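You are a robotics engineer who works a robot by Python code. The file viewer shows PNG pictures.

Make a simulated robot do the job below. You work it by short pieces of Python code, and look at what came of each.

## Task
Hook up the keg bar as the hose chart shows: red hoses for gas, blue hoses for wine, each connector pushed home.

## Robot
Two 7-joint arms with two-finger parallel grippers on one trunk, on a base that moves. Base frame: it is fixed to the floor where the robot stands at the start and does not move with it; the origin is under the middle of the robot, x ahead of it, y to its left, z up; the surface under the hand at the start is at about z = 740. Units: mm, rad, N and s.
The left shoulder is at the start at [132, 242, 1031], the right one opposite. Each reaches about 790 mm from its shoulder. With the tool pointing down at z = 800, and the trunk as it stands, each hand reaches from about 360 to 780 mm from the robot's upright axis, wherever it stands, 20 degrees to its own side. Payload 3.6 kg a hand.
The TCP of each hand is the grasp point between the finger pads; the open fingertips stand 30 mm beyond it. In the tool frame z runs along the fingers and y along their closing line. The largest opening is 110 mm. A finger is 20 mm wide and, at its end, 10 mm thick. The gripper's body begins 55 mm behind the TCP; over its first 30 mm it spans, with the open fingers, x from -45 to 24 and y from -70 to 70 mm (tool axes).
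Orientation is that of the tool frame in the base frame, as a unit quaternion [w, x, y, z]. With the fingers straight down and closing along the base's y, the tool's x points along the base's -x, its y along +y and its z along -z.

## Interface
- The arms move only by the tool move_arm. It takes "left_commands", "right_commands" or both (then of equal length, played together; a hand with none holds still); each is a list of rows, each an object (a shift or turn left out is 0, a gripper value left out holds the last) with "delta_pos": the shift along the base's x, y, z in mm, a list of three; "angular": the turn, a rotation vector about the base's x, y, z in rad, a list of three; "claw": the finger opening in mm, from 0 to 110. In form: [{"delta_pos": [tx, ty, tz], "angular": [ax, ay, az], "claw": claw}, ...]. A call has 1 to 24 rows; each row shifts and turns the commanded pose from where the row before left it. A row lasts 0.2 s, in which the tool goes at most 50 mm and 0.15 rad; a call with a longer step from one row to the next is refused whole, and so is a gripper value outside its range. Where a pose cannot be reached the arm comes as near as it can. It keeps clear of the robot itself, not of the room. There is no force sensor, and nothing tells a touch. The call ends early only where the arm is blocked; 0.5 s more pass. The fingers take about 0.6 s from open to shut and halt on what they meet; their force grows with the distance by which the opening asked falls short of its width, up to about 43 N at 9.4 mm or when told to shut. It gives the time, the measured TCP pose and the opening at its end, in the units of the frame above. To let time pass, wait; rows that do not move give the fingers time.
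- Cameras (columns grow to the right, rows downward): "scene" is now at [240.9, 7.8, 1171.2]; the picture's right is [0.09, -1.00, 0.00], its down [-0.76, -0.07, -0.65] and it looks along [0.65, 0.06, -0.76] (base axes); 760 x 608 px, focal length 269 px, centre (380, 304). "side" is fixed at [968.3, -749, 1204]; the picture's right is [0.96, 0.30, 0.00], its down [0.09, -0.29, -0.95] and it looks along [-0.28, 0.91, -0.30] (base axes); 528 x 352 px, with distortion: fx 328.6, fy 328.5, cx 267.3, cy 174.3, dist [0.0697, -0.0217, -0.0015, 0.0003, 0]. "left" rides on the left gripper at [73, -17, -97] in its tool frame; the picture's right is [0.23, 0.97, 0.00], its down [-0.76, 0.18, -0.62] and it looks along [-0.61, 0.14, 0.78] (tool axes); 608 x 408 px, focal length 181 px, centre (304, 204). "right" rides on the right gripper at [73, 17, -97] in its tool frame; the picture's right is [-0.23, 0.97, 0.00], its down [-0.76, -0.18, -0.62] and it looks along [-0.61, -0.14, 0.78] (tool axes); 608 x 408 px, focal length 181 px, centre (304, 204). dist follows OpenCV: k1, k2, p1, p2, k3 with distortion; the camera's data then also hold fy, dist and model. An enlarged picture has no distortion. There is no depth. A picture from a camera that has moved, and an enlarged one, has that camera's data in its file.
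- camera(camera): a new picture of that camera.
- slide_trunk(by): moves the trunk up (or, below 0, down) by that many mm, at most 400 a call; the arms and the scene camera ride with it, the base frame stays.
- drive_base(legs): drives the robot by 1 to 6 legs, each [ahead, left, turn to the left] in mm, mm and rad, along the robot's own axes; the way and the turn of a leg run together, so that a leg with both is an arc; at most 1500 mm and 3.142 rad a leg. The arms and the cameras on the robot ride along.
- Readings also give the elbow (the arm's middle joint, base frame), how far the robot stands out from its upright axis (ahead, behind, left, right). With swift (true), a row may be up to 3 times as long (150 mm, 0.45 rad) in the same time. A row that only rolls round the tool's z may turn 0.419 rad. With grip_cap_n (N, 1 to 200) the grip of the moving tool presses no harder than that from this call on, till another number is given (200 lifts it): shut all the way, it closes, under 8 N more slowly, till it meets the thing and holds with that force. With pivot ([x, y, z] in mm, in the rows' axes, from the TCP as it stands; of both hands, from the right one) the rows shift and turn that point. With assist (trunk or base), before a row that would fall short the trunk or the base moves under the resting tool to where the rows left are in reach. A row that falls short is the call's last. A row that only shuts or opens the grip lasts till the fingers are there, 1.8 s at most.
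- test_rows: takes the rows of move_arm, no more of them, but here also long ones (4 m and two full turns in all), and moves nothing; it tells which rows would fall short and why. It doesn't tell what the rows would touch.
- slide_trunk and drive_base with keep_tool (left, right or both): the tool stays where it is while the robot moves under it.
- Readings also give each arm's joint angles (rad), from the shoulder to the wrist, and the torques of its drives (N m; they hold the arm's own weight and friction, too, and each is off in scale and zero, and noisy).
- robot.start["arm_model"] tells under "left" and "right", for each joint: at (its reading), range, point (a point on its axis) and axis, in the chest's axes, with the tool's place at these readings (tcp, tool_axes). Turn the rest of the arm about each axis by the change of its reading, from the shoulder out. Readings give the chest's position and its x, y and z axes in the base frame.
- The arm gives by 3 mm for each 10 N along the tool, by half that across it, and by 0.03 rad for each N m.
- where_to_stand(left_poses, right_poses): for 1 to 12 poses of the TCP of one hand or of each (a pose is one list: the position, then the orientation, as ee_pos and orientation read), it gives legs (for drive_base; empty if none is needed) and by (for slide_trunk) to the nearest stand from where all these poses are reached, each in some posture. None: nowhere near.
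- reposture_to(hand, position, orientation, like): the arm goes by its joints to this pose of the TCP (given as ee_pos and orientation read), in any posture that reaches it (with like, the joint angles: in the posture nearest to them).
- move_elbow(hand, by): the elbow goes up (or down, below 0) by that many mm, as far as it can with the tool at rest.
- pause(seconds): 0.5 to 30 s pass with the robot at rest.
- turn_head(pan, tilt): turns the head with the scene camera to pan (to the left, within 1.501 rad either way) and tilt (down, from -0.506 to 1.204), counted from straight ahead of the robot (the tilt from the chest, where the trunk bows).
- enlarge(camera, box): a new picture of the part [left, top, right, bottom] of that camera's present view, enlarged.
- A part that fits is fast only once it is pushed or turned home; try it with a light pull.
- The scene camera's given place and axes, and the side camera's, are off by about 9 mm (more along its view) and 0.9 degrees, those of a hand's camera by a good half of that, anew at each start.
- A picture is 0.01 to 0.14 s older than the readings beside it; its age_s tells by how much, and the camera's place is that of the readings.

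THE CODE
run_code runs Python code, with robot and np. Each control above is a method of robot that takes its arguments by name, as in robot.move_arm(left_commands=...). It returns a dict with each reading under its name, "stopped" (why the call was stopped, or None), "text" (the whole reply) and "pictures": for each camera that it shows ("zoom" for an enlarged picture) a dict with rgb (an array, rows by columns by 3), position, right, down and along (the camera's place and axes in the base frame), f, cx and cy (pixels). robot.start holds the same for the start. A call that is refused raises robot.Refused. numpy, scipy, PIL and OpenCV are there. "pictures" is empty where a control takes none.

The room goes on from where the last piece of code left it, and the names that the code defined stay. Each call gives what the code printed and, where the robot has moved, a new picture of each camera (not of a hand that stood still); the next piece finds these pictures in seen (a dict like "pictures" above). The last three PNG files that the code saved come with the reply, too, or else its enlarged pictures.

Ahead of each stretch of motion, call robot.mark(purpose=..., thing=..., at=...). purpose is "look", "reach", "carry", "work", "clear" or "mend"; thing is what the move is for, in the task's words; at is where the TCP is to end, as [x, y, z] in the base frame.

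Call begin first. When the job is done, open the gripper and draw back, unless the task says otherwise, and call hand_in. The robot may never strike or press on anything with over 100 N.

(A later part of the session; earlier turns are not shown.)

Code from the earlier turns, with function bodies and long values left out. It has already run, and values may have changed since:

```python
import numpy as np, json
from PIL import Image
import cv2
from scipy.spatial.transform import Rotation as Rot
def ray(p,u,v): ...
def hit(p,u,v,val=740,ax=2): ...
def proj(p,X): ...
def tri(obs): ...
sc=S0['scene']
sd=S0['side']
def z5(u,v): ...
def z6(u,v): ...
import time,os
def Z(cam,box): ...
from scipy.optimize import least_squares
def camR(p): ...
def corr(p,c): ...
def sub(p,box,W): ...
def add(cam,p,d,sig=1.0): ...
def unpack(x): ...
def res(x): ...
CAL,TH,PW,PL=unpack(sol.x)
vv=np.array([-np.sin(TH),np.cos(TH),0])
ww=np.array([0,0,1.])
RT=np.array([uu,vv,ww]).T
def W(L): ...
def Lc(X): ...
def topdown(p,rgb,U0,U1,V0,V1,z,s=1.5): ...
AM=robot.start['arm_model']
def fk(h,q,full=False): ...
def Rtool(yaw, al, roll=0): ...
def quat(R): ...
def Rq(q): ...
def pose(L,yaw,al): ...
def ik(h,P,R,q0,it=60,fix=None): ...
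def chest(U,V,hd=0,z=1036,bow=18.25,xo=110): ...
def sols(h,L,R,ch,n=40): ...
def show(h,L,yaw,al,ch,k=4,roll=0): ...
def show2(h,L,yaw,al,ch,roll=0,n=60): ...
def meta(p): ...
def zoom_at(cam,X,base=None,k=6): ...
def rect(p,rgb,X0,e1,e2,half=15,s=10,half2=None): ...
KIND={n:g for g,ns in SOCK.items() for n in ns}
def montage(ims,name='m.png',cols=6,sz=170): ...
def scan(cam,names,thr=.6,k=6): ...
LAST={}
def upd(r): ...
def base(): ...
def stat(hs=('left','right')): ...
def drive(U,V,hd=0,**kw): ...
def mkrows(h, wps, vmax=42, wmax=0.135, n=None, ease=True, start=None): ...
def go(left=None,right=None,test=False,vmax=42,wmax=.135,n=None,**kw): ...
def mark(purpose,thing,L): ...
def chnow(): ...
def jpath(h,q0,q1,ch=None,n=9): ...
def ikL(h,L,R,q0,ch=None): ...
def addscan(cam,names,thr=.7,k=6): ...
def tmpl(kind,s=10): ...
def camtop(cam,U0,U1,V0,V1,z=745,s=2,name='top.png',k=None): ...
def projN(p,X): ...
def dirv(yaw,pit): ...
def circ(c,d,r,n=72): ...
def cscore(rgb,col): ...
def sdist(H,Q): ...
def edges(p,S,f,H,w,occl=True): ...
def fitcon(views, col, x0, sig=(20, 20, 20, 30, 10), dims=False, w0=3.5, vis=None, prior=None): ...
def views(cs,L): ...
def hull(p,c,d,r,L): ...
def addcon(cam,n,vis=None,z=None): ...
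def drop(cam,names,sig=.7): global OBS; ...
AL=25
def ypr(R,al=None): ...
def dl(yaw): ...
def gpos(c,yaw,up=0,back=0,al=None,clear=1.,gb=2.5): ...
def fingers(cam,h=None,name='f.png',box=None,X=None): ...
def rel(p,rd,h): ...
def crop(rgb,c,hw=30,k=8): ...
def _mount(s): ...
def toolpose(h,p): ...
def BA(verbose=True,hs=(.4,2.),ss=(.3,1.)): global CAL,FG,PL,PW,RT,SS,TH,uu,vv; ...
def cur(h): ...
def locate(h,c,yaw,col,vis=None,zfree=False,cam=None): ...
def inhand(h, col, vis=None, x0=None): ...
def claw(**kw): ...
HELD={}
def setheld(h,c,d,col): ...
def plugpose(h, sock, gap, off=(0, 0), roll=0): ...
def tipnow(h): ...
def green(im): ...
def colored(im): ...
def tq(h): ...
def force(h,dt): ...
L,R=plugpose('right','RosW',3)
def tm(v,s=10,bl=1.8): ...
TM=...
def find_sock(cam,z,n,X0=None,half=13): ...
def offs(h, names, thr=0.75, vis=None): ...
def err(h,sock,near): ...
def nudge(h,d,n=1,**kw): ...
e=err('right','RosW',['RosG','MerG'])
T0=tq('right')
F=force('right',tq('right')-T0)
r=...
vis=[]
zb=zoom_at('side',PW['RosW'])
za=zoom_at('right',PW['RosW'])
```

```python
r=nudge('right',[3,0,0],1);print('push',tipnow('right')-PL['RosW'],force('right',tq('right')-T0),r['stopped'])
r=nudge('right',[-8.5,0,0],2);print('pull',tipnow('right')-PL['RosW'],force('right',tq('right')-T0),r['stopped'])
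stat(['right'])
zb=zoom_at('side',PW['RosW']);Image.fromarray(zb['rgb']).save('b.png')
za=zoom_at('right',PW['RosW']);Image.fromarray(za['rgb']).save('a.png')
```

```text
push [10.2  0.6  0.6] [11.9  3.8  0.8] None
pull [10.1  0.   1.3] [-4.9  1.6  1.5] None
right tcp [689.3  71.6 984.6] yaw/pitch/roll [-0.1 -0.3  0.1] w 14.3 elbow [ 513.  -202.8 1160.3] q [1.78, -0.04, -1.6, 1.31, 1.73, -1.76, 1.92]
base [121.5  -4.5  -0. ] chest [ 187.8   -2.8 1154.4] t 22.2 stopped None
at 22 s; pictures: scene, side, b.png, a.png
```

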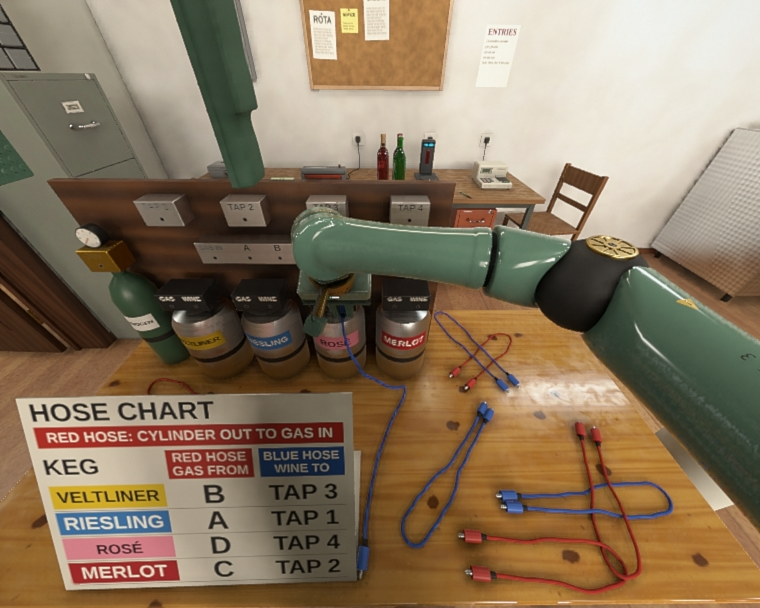

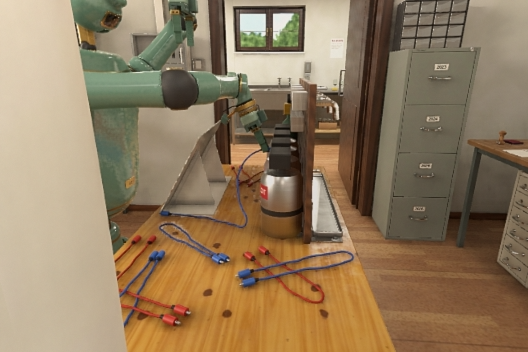

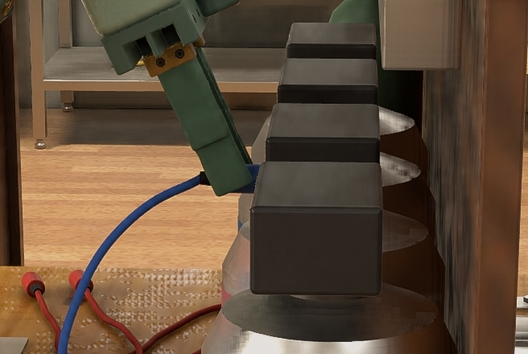

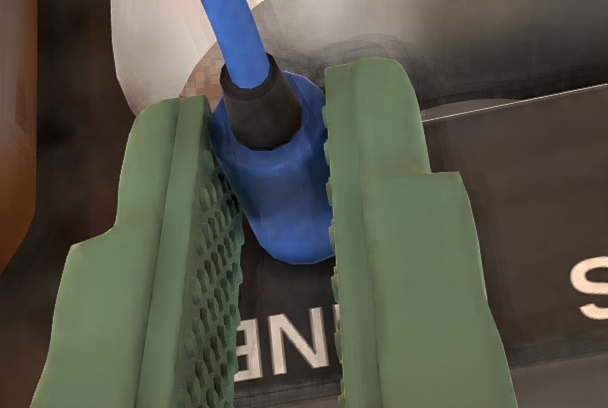

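```python
zs=camtop('scene',300,760,-560,120,z=746,s=1.5,name='top.png')
zb=Z('side',[140,130,290,270]);Image.fromarray(zb['rgb']).save('b.png')
zc=Z('scene',[320,490,420,590]);Image.fromarray(zc['rgb']).save('c.png')
```

```text
at 22 s; pictures: top.png, b.png, c.png
```

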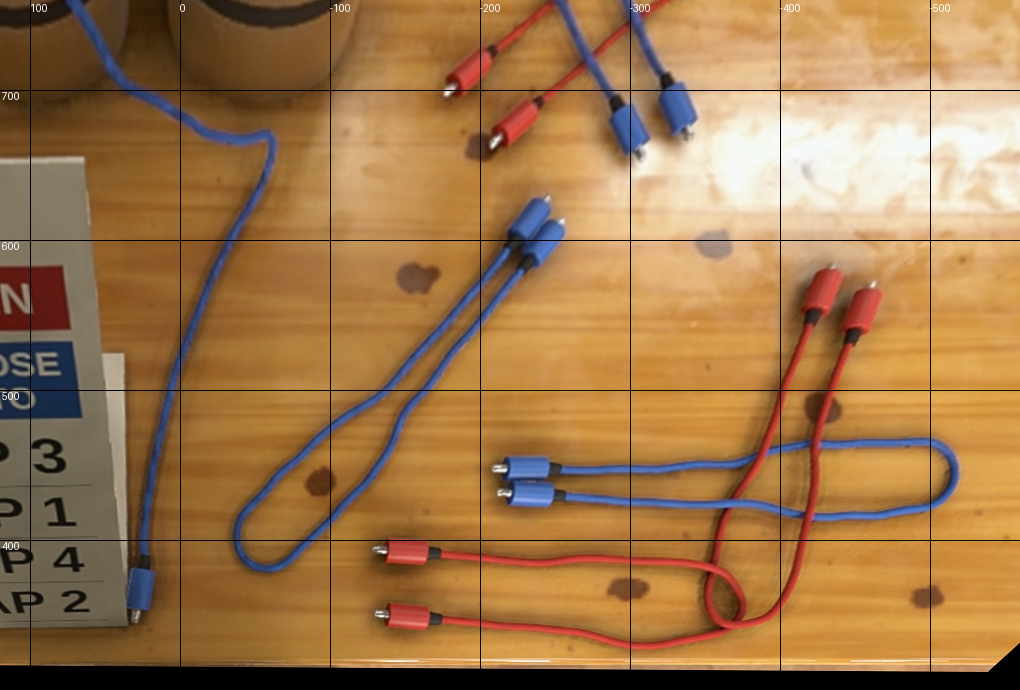

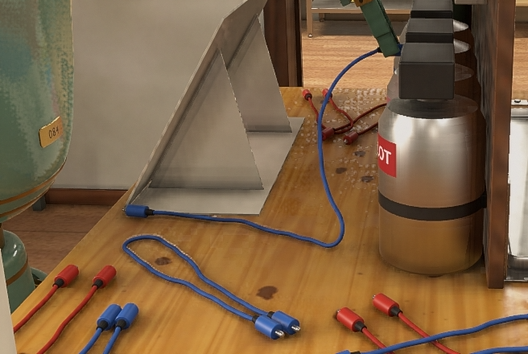

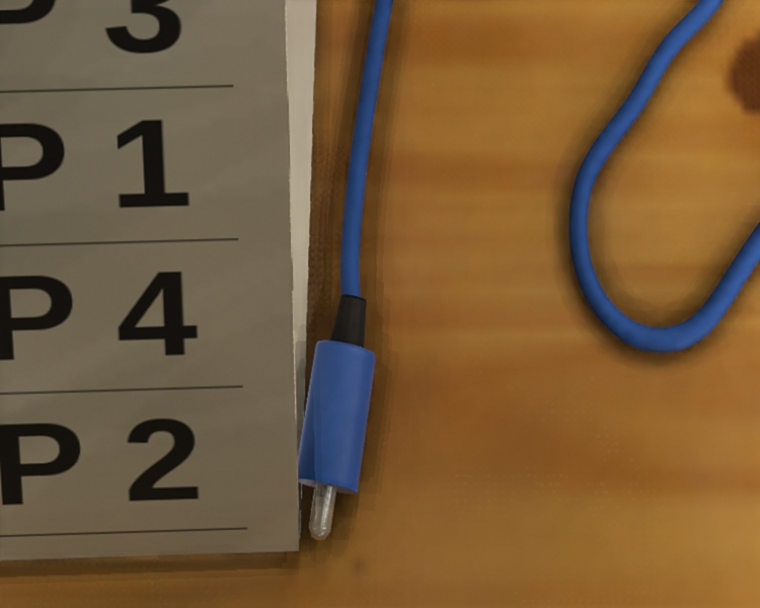

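```python
P,R=cur('right');L0=Lc(P)
mark('clear','blue hose connector in Rosé WINE',L0+[-25,0,50])
r=upd(robot.move_arm(right_commands=[dict(delta_pos=W([2,0,0]).tolist(),claw=32),dict(claw=32),dict(claw=32)]))
wp=[(L0+[-22,0,45],None),([600,-40,1060],Rtool(-5,AL)),([525,-215,900],Rtool(-20,AL),36)]
t=go(right=wp,test=True);print(LAST['right_gripper_width'])
if 'every row' in t['text']:
    r=go(right=wp);stat(['right'])
    vis=[];xs=fitcon(views(['scene','side'],PL['RosW']-[13,0,0]),'b',np.r_[PL['RosW']-[13,0,0],0,0],vis=vis);print(xs-np.r_[PL['RosW'],0,0]);montage(vis,cols=3,sz=340)
```

```text
12 rows: every row is in reach
32.7
right tcp [ 523.9 -213.6  897.4] yaw/pitch/roll [-20.    0.    0.2] w 35.4 elbow [ 423.3 -469.  1138.8] q [1.75, 0.88, -1.92, 2.44, 1.47, -1.83, 2.57]
base [121.1  -4.5  -0.1] chest [ 185.7   -1.8 1153. ] t 26.0 stopped None
[-13.2   0.    0.7  -0.9   3.8]
at 26 s; pictures: scene, right, side, m.png
```

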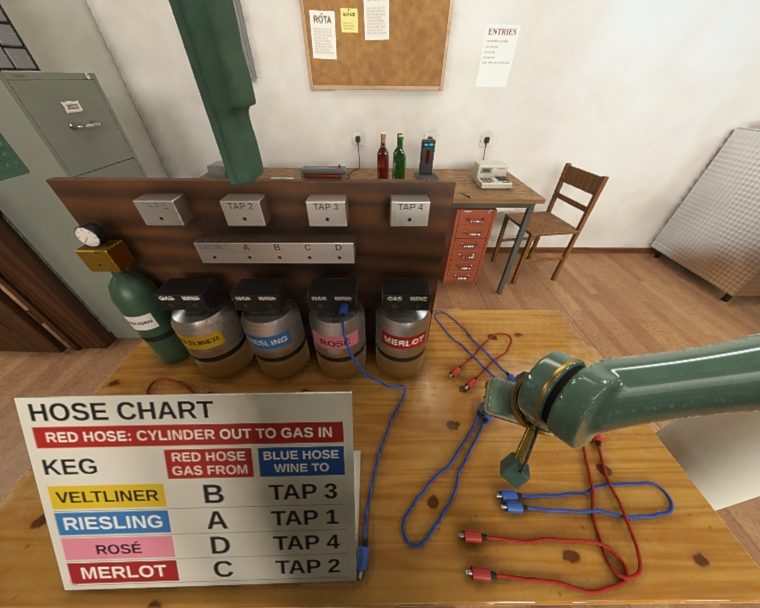

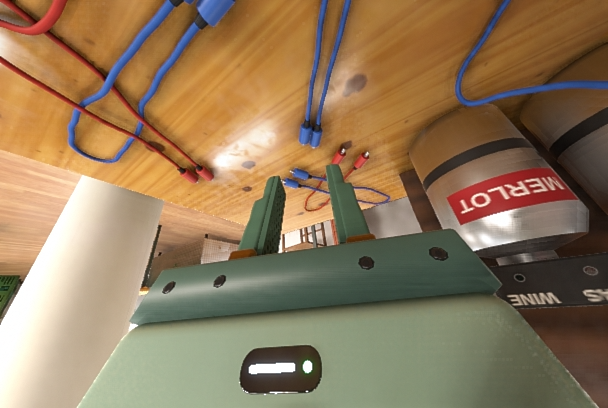

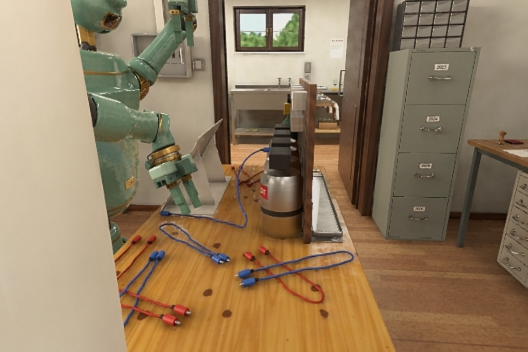

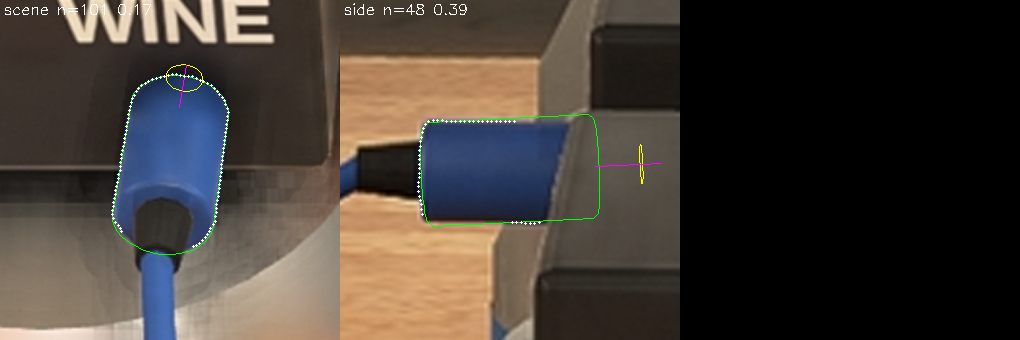

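```python
CMD={}
def startpose(h):
    P,R=cur(h)
    if h in CMD and np.linalg.norm(CMD[h][0]-P)<8:
        P=P+.6*(CMD[h][0]-P);R=Rot.from_rotvec(.6*Rot.from_matrix(CMD[h][1]@R.T).as_rotvec()).as_matrix()@R
    return P,R
def go(left=None,right=None,test=False,vmax=42,wmax=.135,n=None,force_=False,**kw):
    H={h:w for h,w in(('left',left),('right',right)) if w};st={h:startpose(h) for h in H}
    n=max([n or 0]+[mkrows(h,w,vmax,wmax,'need',start=st[h]) for h,w in H.items()])
    rows={h:mkrows(h,w,vmax,wmax,n,start=st[h]) for h,w in H.items()}
    if n<=24: tr=rows
    else: tr={h:mkrows(h,w,vmax*n/22,wmax*n/22,24,start=st[h]) for h,w in H.items()}
    t=robot.test_rows(**{h+'_commands':r_ for h,r_ in tr.items()});ok=t['text'].strip()=='every row is in reach'
    if test or not ok: print(n,'rows:',t['text'])
    if test: return ok
    if not ok and not force_: raise RuntimeError('not in reach')
    for i in range(0,n,24):
        r=upd(robot.move_arm(**{h+'_commands':r_[i:i+24] for h,r_ in rows.items()},**kw))
        if r['stopped']:
            print('STOPPED',r['stopped']);CMD.clear();raise RuntimeError('stopped')
    for h,w in H.items():
        Rs=[st[h][1]]+[x[1] for x in w if x[1] is not None];CMD[h]=(W(w[-1][0]),Rs[-1])
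    return r
def nudge(h,d,n=1,**kw):
    if h in CMD: CMD[h]=(CMD[h][0]+W(d),CMD[h][1])
    return upd(robot.move_arm(**{h+'_commands':[dict(delta_pos=(W(d)/n).tolist())]*n},**kw))
_drive=drive
def drive(*a,**k):
    CMD.clear();return _drive(*a,**k)
mark('reach','red hose connector',gpos(PL['E2'],-20.5))
r=drive(125,-235);stat()
r=go(right=[(gpos(PL['E2'],-20.5,up=24,back=10),Rtool(-20.5,AL),26)],vmax=35);stat(['right'])
vis=[];x=locate('right',PL['E2'],-20.5,'r',vis);x1=locate('right',PL['E1'],-21.5,'r',vis);print(x,x1);montage(vis,cols=3,sz=340)
```

```text
left tcp [ 446.   -71.  1306.2] yaw/pitch/roll [ -0.  -24.8  -0. ] w 109.8 elbow [ 376.6  184.6 1376.3] q [2.68, 0.56, -1.51, 1.73, -1.64, 2.49, -2.75]
right tcp [ 527.8 -412.7  898.3] yaw/pitch/roll [-20.    0.    0.2] w 35.4 elbow [ 422.9 -667.7 1141.7] q [1.75, 0.88, -1.92, 2.44, 1.48, -1.83, 2.57]
base [ 124.8 -199.5   -0.1] chest [ 188.7 -201.6 1153.5] t 32.1 stopped stopped in leg 1: the robot was blocked (the scanner: something stands in an arm's way); the commanded pose is now the measured one
right tcp [ 526.6 -442.4  796.2] yaw/pitch/roll [-20.7  -0.1   0.1] w 25.5 elbow [ 401.4 -679.9 1082.3] q [1.48, 0.93, -1.99, 2.27, 1.07, -1.63, 2.45]
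base [ 124.8 -199.5   -0.1] chest [ 188.7 -201.6 1153.5] t 33.6 stopped None
[ 549.  -451.6  748.3  -21.2   -0. ] [ 561.9 -425.5  748.3  -22.9   -0. ]
at 34 s; pictures: scene, right, left, side, m.png
```

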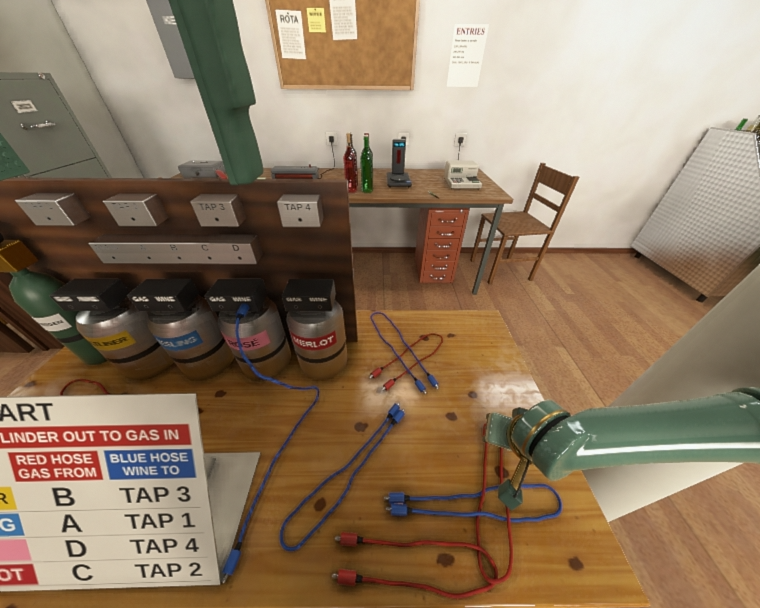

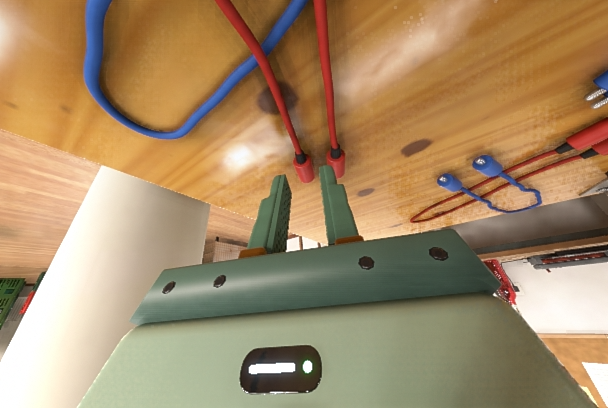

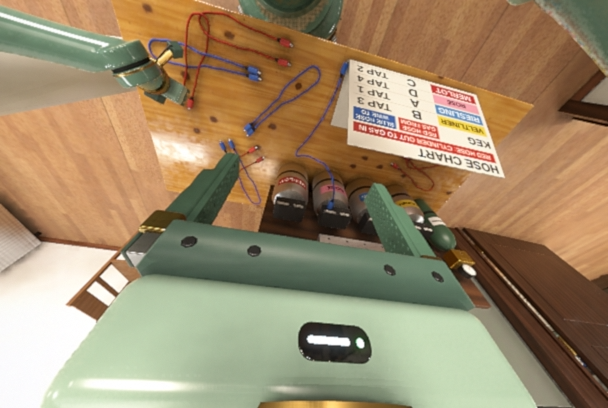

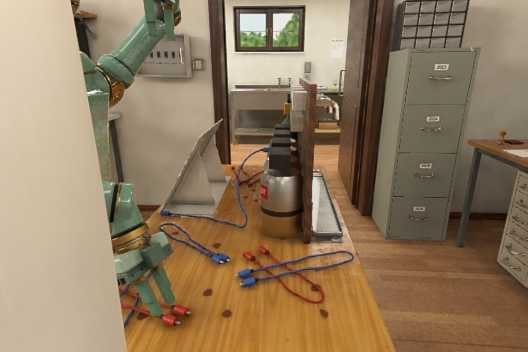

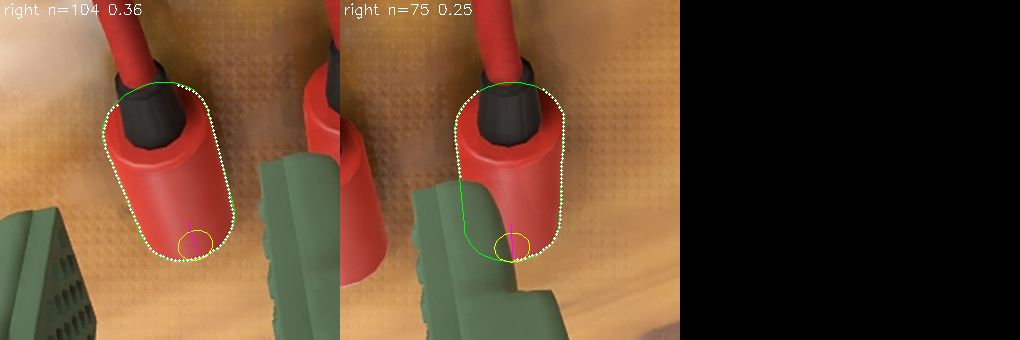

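```python
def drive(*a,**k):
    CMD.clear();r=_drive(*a,**k)
    if r['stopped']: stat();raise RuntimeError(r['stopped'])
    return r
T=[]
for p_,uvs in ((corr(sc,CAL['scene']),[(606,302),(760,140),(655,351),(760,269)]),(corr(sd,CAL['side']),[(76,0),(100,175),(127,350)]),(corr(seen['scene'],CAL['scene']),[(609,520),(760,458),(760,265),(640,385)]),(corr(seen['right'],CAL['right']),[(101,167),(0,348),(210,204),(203,264)])):
    for uv in uvs:
        o,d=ray(p_,*uv);o=Lc(o)[:2];d=Lc(d)[:2];d/=np.linalg.norm(d);T.append((o,d));print(o,np.degrees(np.arctan2(d[1],d[0])).round(1))
fn=lambda x:[abs(d[0]*(x[1]-o[1])-d[1]*(x[0]-o[0]))-x[2] for o,d in T]
s=least_squares(fn,[540,-760,75],loss='soft_l1');print(s.x,s.fun);PIL=s.x
e=Lc(LAST['right_elbow']);print('elbow centre to pillar skin',np.linalg.norm(e[:2]-PIL[:2])-PIL[2], np.linalg.norm(np.array([422.9,-667.7])-PIL[:2])-PIL[2])
```

```text
[231.3 -41.9] -61.0
[231.3 -41.9] -60.5
[231.3 -41.9] -72.1
[231.3 -41.9] -70.9
[ 765.4 -961.7] 120.3
[ 765.4 -961.7] 121.1
[ 765.4 -961.7] 121.0
[ 305.9 -194.9] -74.5
[ 305.9 -194.9] -74.9
[ 305.9 -194.9] -59.2
[ 305.9 -194.9] -60.0
[ 430.3 -387.2] -85.7
[ 430.3 -387.2] -86.4
[ 430.3 -387.2] -60.8
[ 430.3 -387.2] -60.3
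[ 525.  -707.6   74. ] [ -8.3  -2.1   1.3 -14.1   5.1   0.3   1.1  -0.2   3.7   0.4  -7.8  -3.4   0.5  -0.5   2.8]
elbow centre to pillar skin 52.71574068238273 35.71809715148075
at 34 s; pictures: none, as the robot has not moved
```

```python
def track(h,wps,q0=None,ch=None,n=None):
    c,Rc=ch or chnow();q=np.array(LAST[h+'_joint angles'] if q0 is None else q0,float)
    p,r=fk(h,q);P,R=Rc@p+c,Rc@r;out=[]
    for row in mkrows(h,wps,20,.07,start=(P,R),ease=False,n=n):
        P=P+row['delta_pos'];R=Rot.from_rotvec(row['angular']).as_matrix()@R
        q,ok=ik(h,Rc.T@(P-c),Rc.T@R,q,30);pts=fk(h,q,True)[2]
        out.append(dict(q=q.copy(),ok=ok,sh=Lc(Rc@pts[1]+c),el=Lc(Rc@pts[3]+c),wr=Lc(Rc@pts[5]+c),P=Lc(P),R=RT.T@R))
    return out
ch0=chest(122,-2,z=1155,bow=10.3,xo=64)
o=track('right',[([667,71,1030],None),([600,-40,1060],Rtool(-5,AL)),([525,-215,900],Rtool(-20,AL))],[1.78,-0.04,-1.6,1.31,1.73,-1.76,1.92],ch0);print(o[-1]['q'].round(2).tolist(),o[-1]['el'],'actual [1.75,0.88,-1.92,2.44,1.47,-1.83,2.57] 423 -469 1139')
o=track('right',[([592,-52,845],Rtool(64,AL)),([625,5,945],Rtool(30,AL)),([657,72,984],Rtool(0,AL))],[1.25,0.57,-1.61,1.78,1.37,-1.08,0.32],ch0);print(o[-1]['q'].round(2).tolist(),o[-1]['el'],'actual [1.8,-0.02,-1.62,1.44,1.77,-1.79,2.04] 515 -208 1168')
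o=track('right',[([526.6,-442.4,796.2],Rtool(-20.5,AL))],[1.75,0.88,-1.92,2.44,1.48,-1.83,2.57]);print(o[-1]['q'].round(2).tolist(),o[-1]['el'],'actual [1.48,0.93,-1.99,2.27,1.07,-1.63,2.45] 401 -680 1082')
o=track('right',[(gpos(x,x[3]),None)]);print(o[-1]['q'].round(2).tolist(),o[-1]['el'],np.linalg.norm(o[-1]['el'][:2]-PIL[:2])-PIL[2])
for q,e,m in sorted([t for t in sols('right',gpos(x,x[3]),Rtool(x[3],AL),chnow(),50) if t[0][5]<0 and t[0][2]<0],key=lambda t:t[1][2]): print(q.round(2).tolist(),e,(np.linalg.norm(e[:2]-PIL[:2])-PIL[2]).round())
```

```text
[1.73, 0.89, -1.89, 2.44, 1.49, -1.85, 2.57] [ 423.3 -468.1 1138.5] actual [1.75,0.88,-1.92,2.44,1.47,-1.83,2.57] 423 -469 1139
[1.81, -0.01, -1.63, 1.45, 1.76, -1.78, 2.05] [ 516.1 -210.8 1169.7] actual [1.8,-0.02,-1.62,1.44,1.77,-1.79,2.04] 515 -208 1168
[1.49, 0.92, -2.01, 2.27, 1.06, -1.63, 2.46] [ 407.  -675.7 1084.5] actual [1.48,0.93,-1.99,2.27,1.07,-1.63,2.45] 401 -680 1082
[1.44, 0.9, -2.0, 2.19, 1.0, -1.55, 2.41] [ 406.2 -672.7 1072.6] 49.90262343303874
[0.05, 0.08, -0.14, 2.19, 0.53, -2.05, 1.17] [ 196.  -462.9  837.5] 336.0
[0.05, 0.08, -0.14, 2.19, 0.53, -2.06, 1.18] [ 196.1 -463.4  837.6] 336.0
[0.04, -0.08, -0.05, 2.19, 0.42, -2.01, 0.99] [ 191.9 -417.7  838.2] 368.0
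[0.04, -0.15, -0.0, 2.19, 0.37, -1.98, 0.89] [ 191.8 -396.4  840.6] 382.0
[0.16, 0.46, -0.41, 2.19, 0.78, -2.08, 1.62] [ 229.  -570.8  864.6] 252.0
[0.24, 0.58, -0.53, 2.19, 0.85, -2.06, 1.75] [ 247.  -602.3  883. ] 223.0
[0.27, 0.63, -0.59, 2.19, 0.87, -2.04, 1.8] [ 255.7 -614.6  892.2] 211.0
[0.36, 0.72, -0.7, 2.19, 0.91, -2.0, 1.89] [ 272.2 -634.1  910.1] 189.0
[0.47, 0.8, -0.86, 2.19, 0.95, -1.95, 1.99] [ 292.4 -652.4  932.8] 165.0
[0.72, 0.9, -1.16, 2.19, 0.98, -1.85, 2.13] [ 326.4 -672.3  972.4] 128.0
[0.84, 0.93, -1.3, 2.19, 0.99, -1.81, 2.19] [ 341.  -677.   989.7] 113.0
[1.11, 0.95, -1.61, 2.19, 1.01, -1.7, 2.3] [ 370.5 -680.2 1025.9] 83.0
[1.19, 0.94, -1.72, 2.19, 1.01, -1.67, 2.33] [ 379.9 -679.4 1037.6] 74.0
[1.46, 0.89, -2.02, 2.19, 1.0, -1.55, 2.44] [ 409.4 -670.7 1075.2] 47.0
[1.56, 0.86, -2.15, 2.19, 1.0, -1.5, 2.49] [ 422.4 -663.7 1092.2] 38.0
at 34 s; pictures: none, as the robot has not moved
```

```python
def sbox(X,lo,hi):
    q=np.maximum(np.array(lo)-X,X-np.array(hi));return np.linalg.norm(np.maximum(q,0),axis=1)+np.minimum(q.max(1),0)
def scyl(X,c,r,z1):
    q=np.c_[np.linalg.norm(X[:,:2]-c,axis=1)-r,X[:,2]-z1];return np.linalg.norm(np.maximum(q,0),axis=1)+np.minimum(q.max(1),0)
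def schart(X):
    poly=np.array([[339,738],[528,738],[478,945],[491,1007]],float);Q=X[:,[0,2]];ds=[];ins=np.zeros(len(X),bool)
    for a,b in zip(poly,np.roll(poly,-1,0)):
        t=np.clip((Q-a)@(b-a)/((b-a)@(b-a)),0,1);ds.append(np.linalg.norm(Q-a-t[:,None]*(b-a),axis=1))
        ins^=((a[1]>Q[:,1])!=(b[1]>Q[:,1]))&(Q[:,0]<a[0]+(Q[:,1]-a[1])*(b[0]-a[0])/(b[1]-a[1]+1e-9))
    d=np.min(ds,0)*np.where(ins,-1,1);q=np.c_[d,np.maximum(36-X[:,1],X[:,1]-460)];return np.linalg.norm(np.maximum(q,0),axis=1)+np.minimum(q.max(1),0)
PLUG={'RosW':'b'}
def obst(X,skip=()):
    D=dict(pillar=scyl(X,PIL[:2],PIL[2]+3,3000),chart=schart(X),table=sbox(X,[318,-580,700],[952,660,740]),panel=sbox(X,[812,-138,700],[840,620,1168]),man=sbox(X,[778,48,1020],[815,372,1072]),
      cyl=np.minimum(scyl(X,[775,540],44,985),sbox(X,[752,505,985],[805,575,1112])))
    D['keg']=np.min([np.minimum(scyl(X,[750,v],60,915),sbox(X,[718,v-48,900],[780,v+48,995])) for v in(-54,96,246,396)],0)
    D['tap']=np.min([sbox(X,[778,v-38,1100],[815,v+38,1153]) for v in(-54,96,246,396)],0)
    pl=[sbox(X,PL[s]+[-38,-8,-8],PL[s]+[0,8,8]) for s in PLUG if s not in skip]
    if pl: D['plugs']=np.min(pl,0)
    return D
def body(h,o,w=20):
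    s=1 if h=='right' else -1;pts=[];rs=[]
    for a,b,r_ in((o['sh'],o['el'],48),(o['el'],o['wr'],42)):
        for t in np.linspace(0,1,9): pts.append(a+t*(b-a));rs.append(r_)
    T=[([0,0,-155],40),([0,0,-122],44),([88,s*20,-110],27),([55,s*12,-122],12)]
    T+=[([x_,y_,z_],4) for x_ in(-41,-10,20) for y_ in np.linspace(-66,66,9) for z_ in(-59,-80,-97)]
    T+=[([x_,sy*(w/2+y_),z_],2) for x_ in(-8,8) for sy in(1,-1) for y_,z_ in((8,27),(13,5),(13,-25))]
    for p_,r_ in T: pts.append(o['P']+o['R']@np.array(p_,float));rs.append(r_)
    return np.array(pts),np.array(rs,float)
def nowpose(h):
    c,Rc=chnow();q=np.array(LAST[h+'_joint angles']);p,r_,pts,_=fk(h,q,True)
    return dict(q=q,ok=True,sh=Lc(Rc@pts[1]+c),el=Lc(Rc@pts[3]+c),wr=Lc(Rc@pts[5]+c),P=Lc(Rc@p+c),R=RT.T@Rc@r_)
def shifted(o,d): return {k:(v+d if k in('sh','el','wr','P') else v) for k,v in o.items()}
def report(tr,skip=(),lim=45):
    out={}
    for i in range(len(tr['left'])):
        B={h:body(h,tr[h][i],min(LAST[h+'_gripper_width'],40)) for h in tr}
        for h,(X,rs) in B.items():
            for k,d in obst(X,skip).items():
                j=np.argmin(d-rs);v=(d-rs)[j];part='upper' if j<9 else 'fore' if j<18 else 'wrist' if j<20 else 'cam' if j<22 else 'body' if j<103 else 'finger'
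                if v<out.get((h,k),(lim,))[0]: out[(h,k)]=(round(v),part,i)
        d=(np.linalg.norm(B['left'][0][:,None]-B['right'][0][None],axis=2)-B['left'][1][:,None]-B['right'][1][None]).min()
        if d<out.get('arms',(80,))[0]: out['arms']=(round(d),i)
    print('clearance',out,'of',len(tr['left']));return out
def preview(left=None,right=None,ch=None,q0=None,skip=()):
    H={h:w for h,w in(('left',left),('right',right)) if w};q0=q0 or {}
    tr={h:track(h,w,q0.get(h),ch) for h,w in H.items()};n=max(len(t) for t in tr.values())
    tr={h:(track(h,H[h],q0.get(h),ch,n)[:n] if h in H else [nowpose(h)]*n) for h in('left','right')}
    for h in H:
        rg=np.array(AM[h]['range']);Q=np.array([o['q'] for o in tr[h]]);m=np.minimum(Q-rg[:,0],rg[:,1]-Q).min(0)
        print(h,'ok',all(o['ok'] for o in tr[h]),'end q',Q[-1].round(2).tolist(),'elbow',tr[h][-1]['el'],'margin',m.min().round(2),'j',m.argmin()+1,'min|q6|',np.abs(Q[:,5]).min().round(2))
    report(tr,skip);return tr
def predrive(U,V):
    b=base();d=np.array([U-b[0],V-b[1],0]);return report({h:[shifted(nowpose(h),d*t) for t in np.linspace(0,1,25)] for h in('left','right')})
mark('reach','red hose connector',gpos(x,x[3]))
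r=upd(robot.move_elbow(hand='right',by=-90));stat(['right']);CMD.clear()
x=locate('right',x[:3],x[3],'r');side=np.array([np.sin(np.radians(x[3])),-np.cos(np.radians(x[3])),0])
wp=[(gpos(x,x[3])+side*2.6,Rtool(x[3],AL),25)];preview(right=wp)
r=go(right=wp,vmax=14);stat(['right']);print('target',wp[0][0])
vis=[];x2=locate('right',x[:3],x[3],'r',vis);print(x2);montage(vis,cols=3,sz=340)
```

```text
right tcp [ 528.  -442.1  796.5] yaw/pitch/roll [-20.6  -0.2  -0.1] w 25.5 elbow [ 339.5 -680.8  995.6] q [0.84, 0.95, -1.25, 2.27, 1.07, -1.9, 2.22]
base [ 124.8 -199.5   -0.1] chest [ 187.9 -200.5 1155.1] t 35.0 stopped None
right ok True end q [0.81, 0.93, -1.27, 2.18, 0.99, -1.8, 2.16] elbow [ 335.8 -676.6  988.9] margin 0.29 j 4 min|q6| 1.8
clearance {('right', 'table'): (3, 'finger', 1)} of 2
right tcp [ 535.7 -450.8  773.4] yaw/pitch/roll [-21.1   0.4   0.1] w 25.5 elbow [ 332.4 -679.2  987.5] q [0.8, 0.94, -1.27, 2.19, 0.98, -1.79, 2.16]
base [ 124.8 -199.5   -0.1] chest [ 187.8 -200.5 1155.1] t 35.9 stopped None
target [ 536.7 -448.7  772.7]
[ 551.6 -453.   748.3  -20.9    0. ]
at 36 s; pictures: scene, right, side, m.png
```

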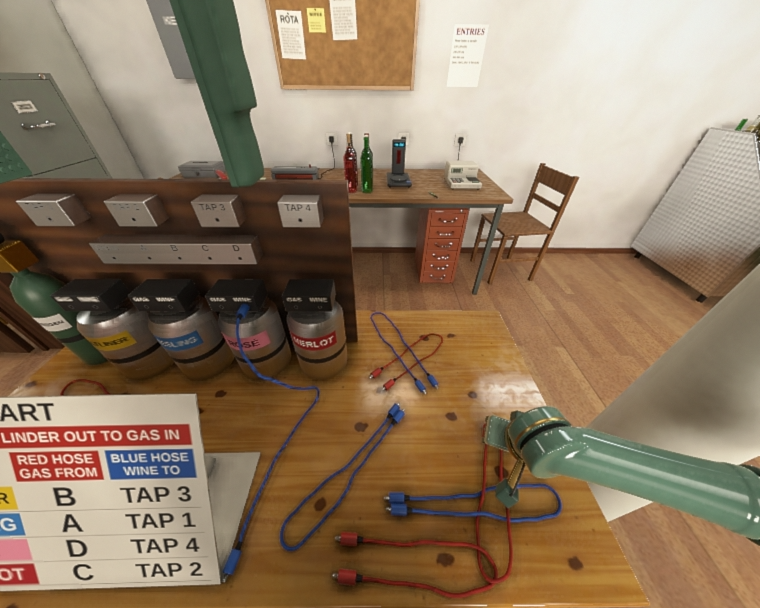

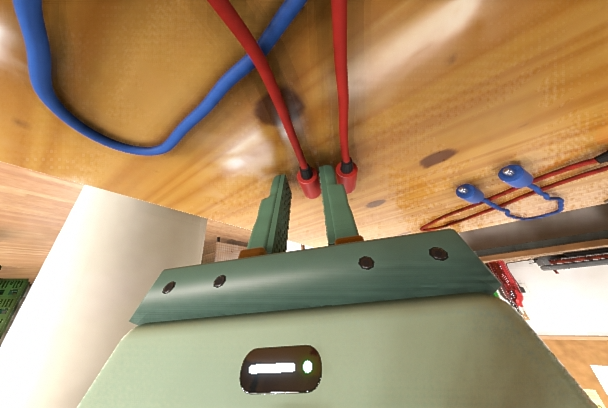

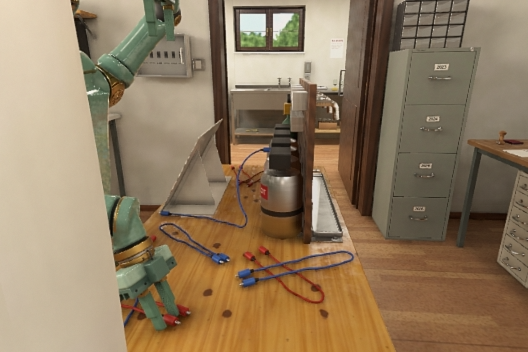

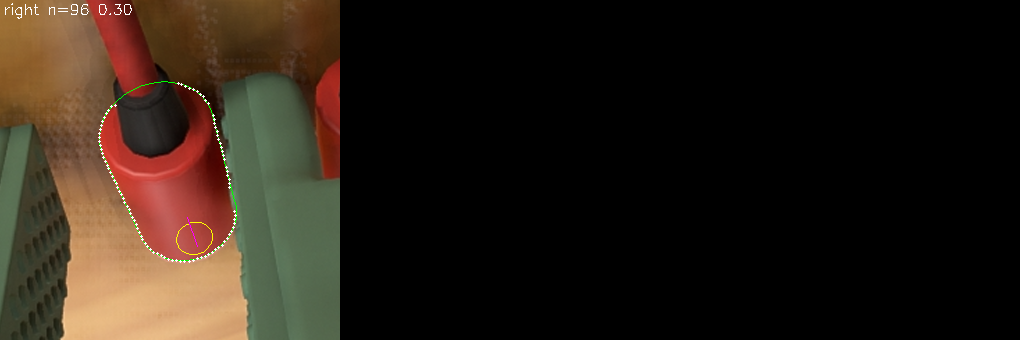

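```python
r=claw(right=0);vis=[];IH=inhand('right','r',vis);print(LAST['right_gripper_width']);setheld('right',*IH,'r')
P,R=cur('right');L0=Lc(P)
wp=[(L0+[0,0,40],None),([545,-400,930],Rtool(-10,AL)),([540,-375,1040],Rtool(0,AL))]
preview(right=wp+[([540,-370,1230],None)])
if 13<LAST['right_gripper_width']<16:
    mark('carry','red hose out of the tangle',[540,-375,1040]);r=go(right=wp,vmax=28);stat(['right'])
    zb=Z('side',[90,180,300,340]);Image.fromarray(zb['rgb']).save('b.png')
    zc=Z('scene',[320,400,580,608]);Image.fromarray(zc['rgb']).save('c.png')
montage(vis,cols=3,sz=340)
```

```text
right in hand [-3.63, -0.15, 29.48] tilt 24.6 skew 0.0
14.0
right ok True end q [2.2, 0.72, -1.18, 2.04, 2.75, -2.48, 2.34] elbow [ 428.9 -627.  1272.5] margin 0.08 j 4 min|q6| 1.85
clearance {('right', 'table'): (24, 'finger', 0), ('right', 'pillar'): (-23, 'upper', 16)} of 24
right tcp [ 538.9 -375.5 1040.5] yaw/pitch/roll [-0.1  0.1  0.2] w 13.9 elbow [ 439.  -655.2 1126.2] q [1.58, 0.82, -1.13, 2.42, 2.15, -2.34, 2.35]
base [ 124.8 -199.5   -0.1] chest [ 187.9 -200.5 1155.1] t 39.4 stopped None
at 40 s; pictures: scene, right, side, b.png, c.png, m.png
```

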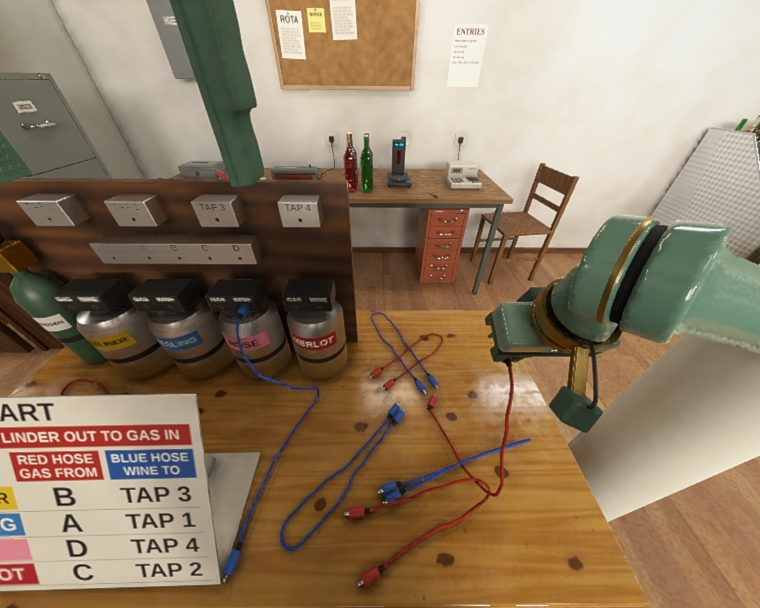

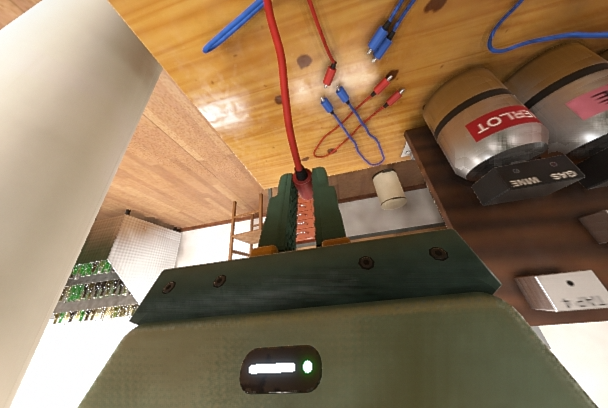

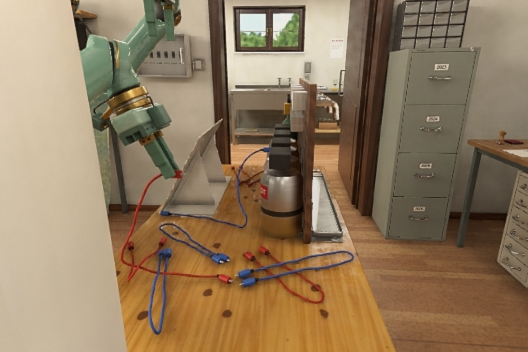

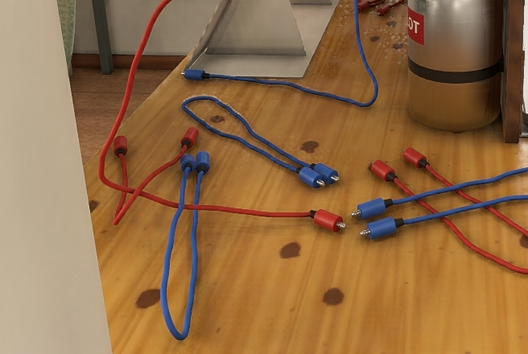

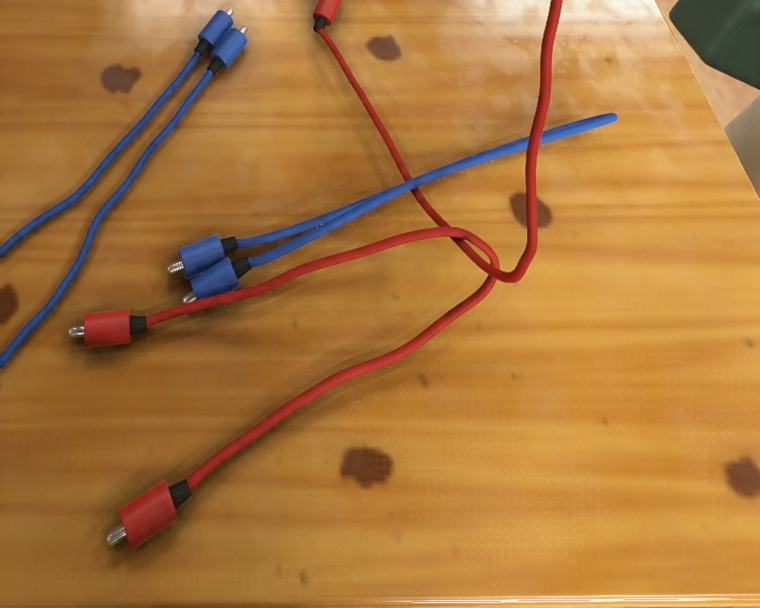

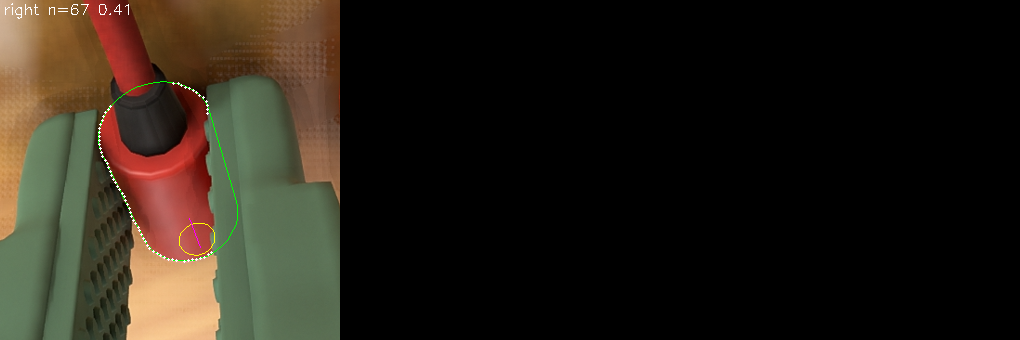

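```python
print(LAST['right_joint torques'])
o=track('right',wp,[0.8,0.94,-1.27,2.19,0.98,-1.79,2.16]);print('predicted elbow',o[-1]['el'],o[-1]['q'].round(2).tolist(),'fk now',nowpose('right')['el'])
for w2 in ([([560,-300,1080],Rtool(0,AL)),([580,-280,1230],None)],[([570,-320,1090],Rtool(10,AL)),([590,-300,1230],Rtool(20,AL))]):
    tr=preview(right=w2);print([round(np.linalg.norm(t['el'][:2]-PIL[:2])-PIL[2]) for t in tr['right']])
zc=Z('scene',[560,200,760,520]);Image.fromarray(zc['rgb']).save('c.png')
zd=Z('left',[0,0,240,160]);Image.fromarray(zd['rgb']).save('d.png')
```

```text
[12.76, 0.29, 5.69, -1.05, -0.26, -0.23, -0.03]
predicted elbow [ 439.5 -649.8 1123.5] [1.58, 0.81, -1.13, 2.41, 2.15, -2.35, 2.35] fk now [ 438.1 -651.6 1125.2]
right ok True end q [2.16, 0.41, -1.21, 1.8, 2.6, -2.47, 2.36] elbow [ 474.1 -541.6 1281. ] margin 0.13 j 4 min|q6| 2.36
clearance {('right', 'pillar'): (-23, 'upper', 0)} of 13
[28, 32, 40, 51, 62, 65, 69, 73, 77, 82, 87, 93, 100]
right ok True end q [2.01, 0.48, -1.03, 1.83, 2.56, -2.48, 1.97] elbow [ 481.  -565.  1240.1] margin 0.14 j 4 min|q6| 2.35
clearance {('right', 'pillar'): (-23, 'upper', 0)} of 12
[28, 30, 34, 41, 45, 48, 51, 55, 59, 64, 70, 75]
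at 40 s; pictures: c.png, d.png
```

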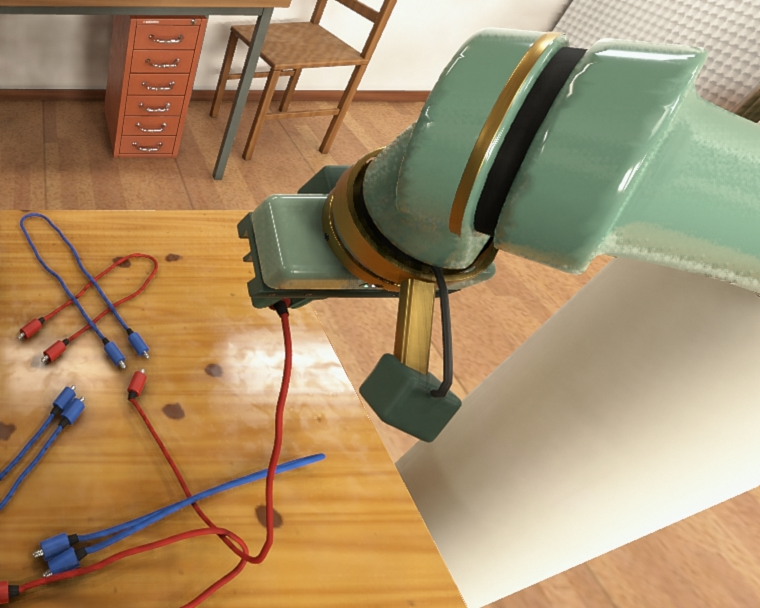

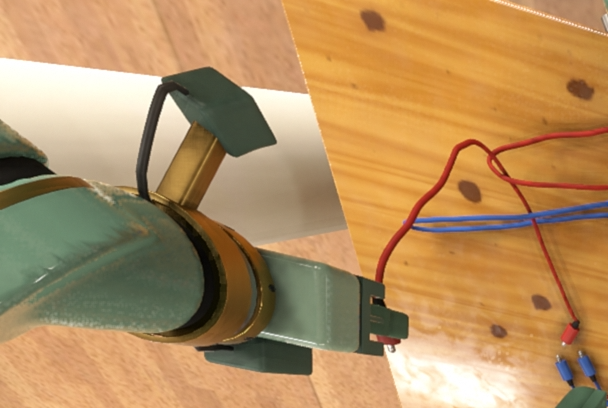

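```python
def sgo(left=None,right=None,skip=(),lim=12,allow=(),**kw):
    H={h:w for h,w in(('left',left),('right',right)) if w}
    tr={h:track(h,w) for h,w in H.items()};n=max(len(t) for t in tr.values())
    tr={h:(track(h,H[h],None,None,n)[:n] if h in H else [nowpose(h)]*n) for h in('left','right')}
    o=report(tr,skip);bad={k:v for k,v in o.items() if k not in allow and v[0]<(lim if (k=='arms' or v[1]!='finger') else 0 if k[1]=='table' else 3) and v[-1]>0}
    if bad: raise RuntimeError(f'too close: {bad}')
    return go(left=left,right=right,**kw)
def shot(cam,box,name): z=Z(cam,box);Image.fromarray(z['rgb']).save(name);return z
mark('carry','red hose out of the tangle',[580,-280,1230])
r=sgo(right=[([560,-300,1080],Rtool(0,AL)),([580,-280,1230],None)],vmax=26);stat(['right'])
zb=shot('side',[70,100,310,330],'b.png');zc=shot('scene',[300,380,580,608],'c.png')
```

```text
clearance {('right', 'pillar'): (-23, 'upper', 0)} of 13
right tcp [ 579.4 -280.9 1230.2] yaw/pitch/roll [0.3 0.1 0.1] w 13.9 elbow [ 463.5 -549.4 1294.9] q [2.23, 0.43, -1.29, 1.81, 2.56, -2.35, 2.27]
base [ 124.8 -199.5   -0.1] chest [ 187.7 -200.3 1155.6] t 42.9 stopped None
at 45 s; pictures: scene, right, side, b.png, c.png
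```

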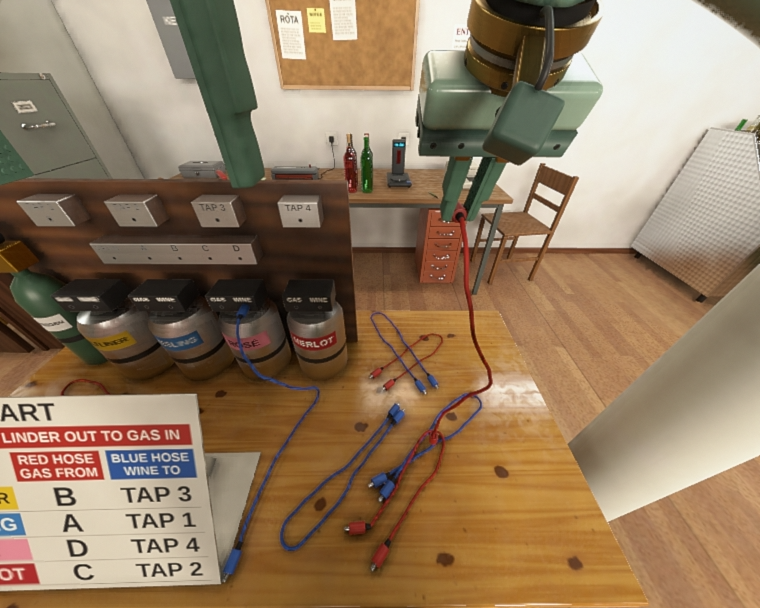

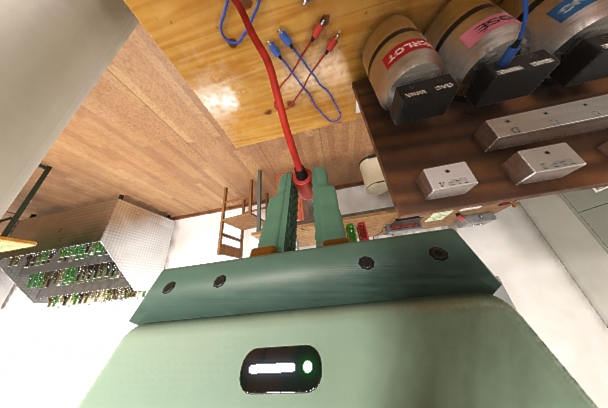

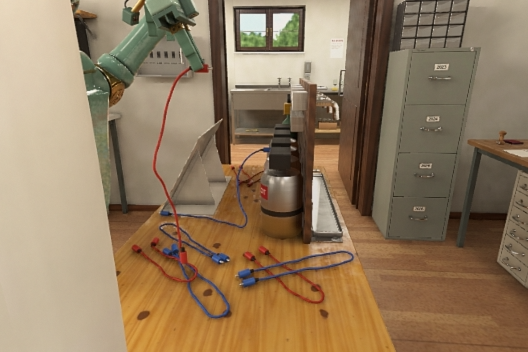

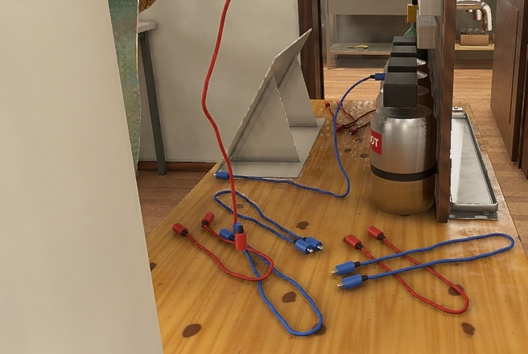

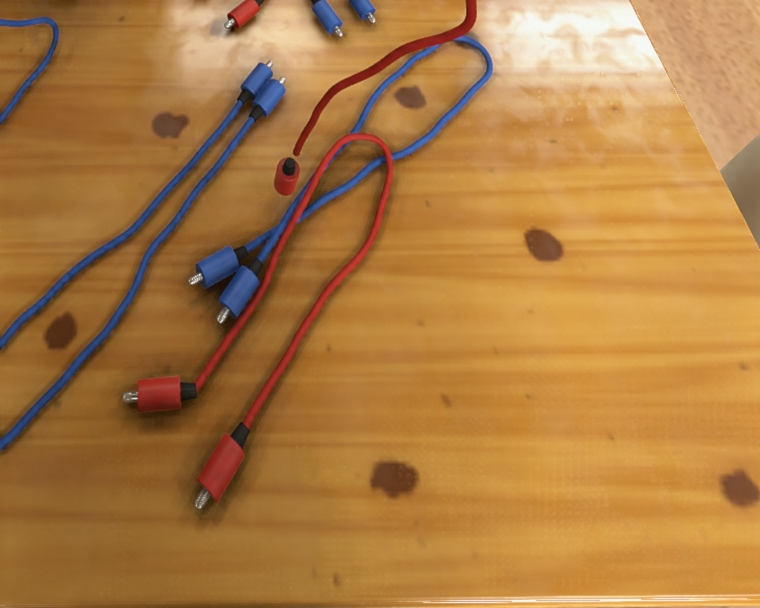

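```python
def blob(cam,X,col,k=4):
    z=zoom_at(cam,W(X),k=k);return z
for i in range(2):
    a=zoom_at('side',W([490,-280,790]),k=4);b=zoom_at('scene',W([490,-280,790]),k=4);print(a['age_s'])
    Image.fromarray(np.hstack([a['rgb'],cv2.resize(b['rgb'],(440,352))])).save(f'h{i}.png');time.sleep(.3)
def Rhang(phi,al=None):
    # fingers point along azimuth phi and al below the horizontal; the pin points down
    a=np.radians(AL if al is None else al);d=W(dl(phi));z=np.cos(a)*d-np.sin(a)*ww;x=np.sin(a)*d+np.cos(a)*ww
    return np.array([x,np.cross(z,x),z]).T
for phi in(-90,-65,-40):
  for zc in (800,880):
    R=Rhang(phi);L=np.array([490,-280,zc])-Lc(R@[-3,0,22])
    print(phi,zc);tr=preview(left=[(L-dl(phi)*50+[0,0,60],R),(L,R),([560,-80,1050],Rtool(0,AL))])
```

```text
0.029
Traceback (most recent call last):
  File "code46", line 6, in <module>
    Image.fromarray(np.hstack([a['rgb'],cv2.resize(b['rgb'],(440,352))])).save(f'h{i}.png');time.sleep(.3)
                    ~~~~~~~~~^^^^^^^^^^^^^^^^^^^^^^^^^^^^^^^^^^^^^^^^^^^
ValueError: all the input array dimensions except for the concatenation axis must match exactly, but along dimension 0, the array at index 0 has size 354 and the array at index 1 has size 352
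at 51 s; pictures: 360_zoom.png, 362_zoom.png
```

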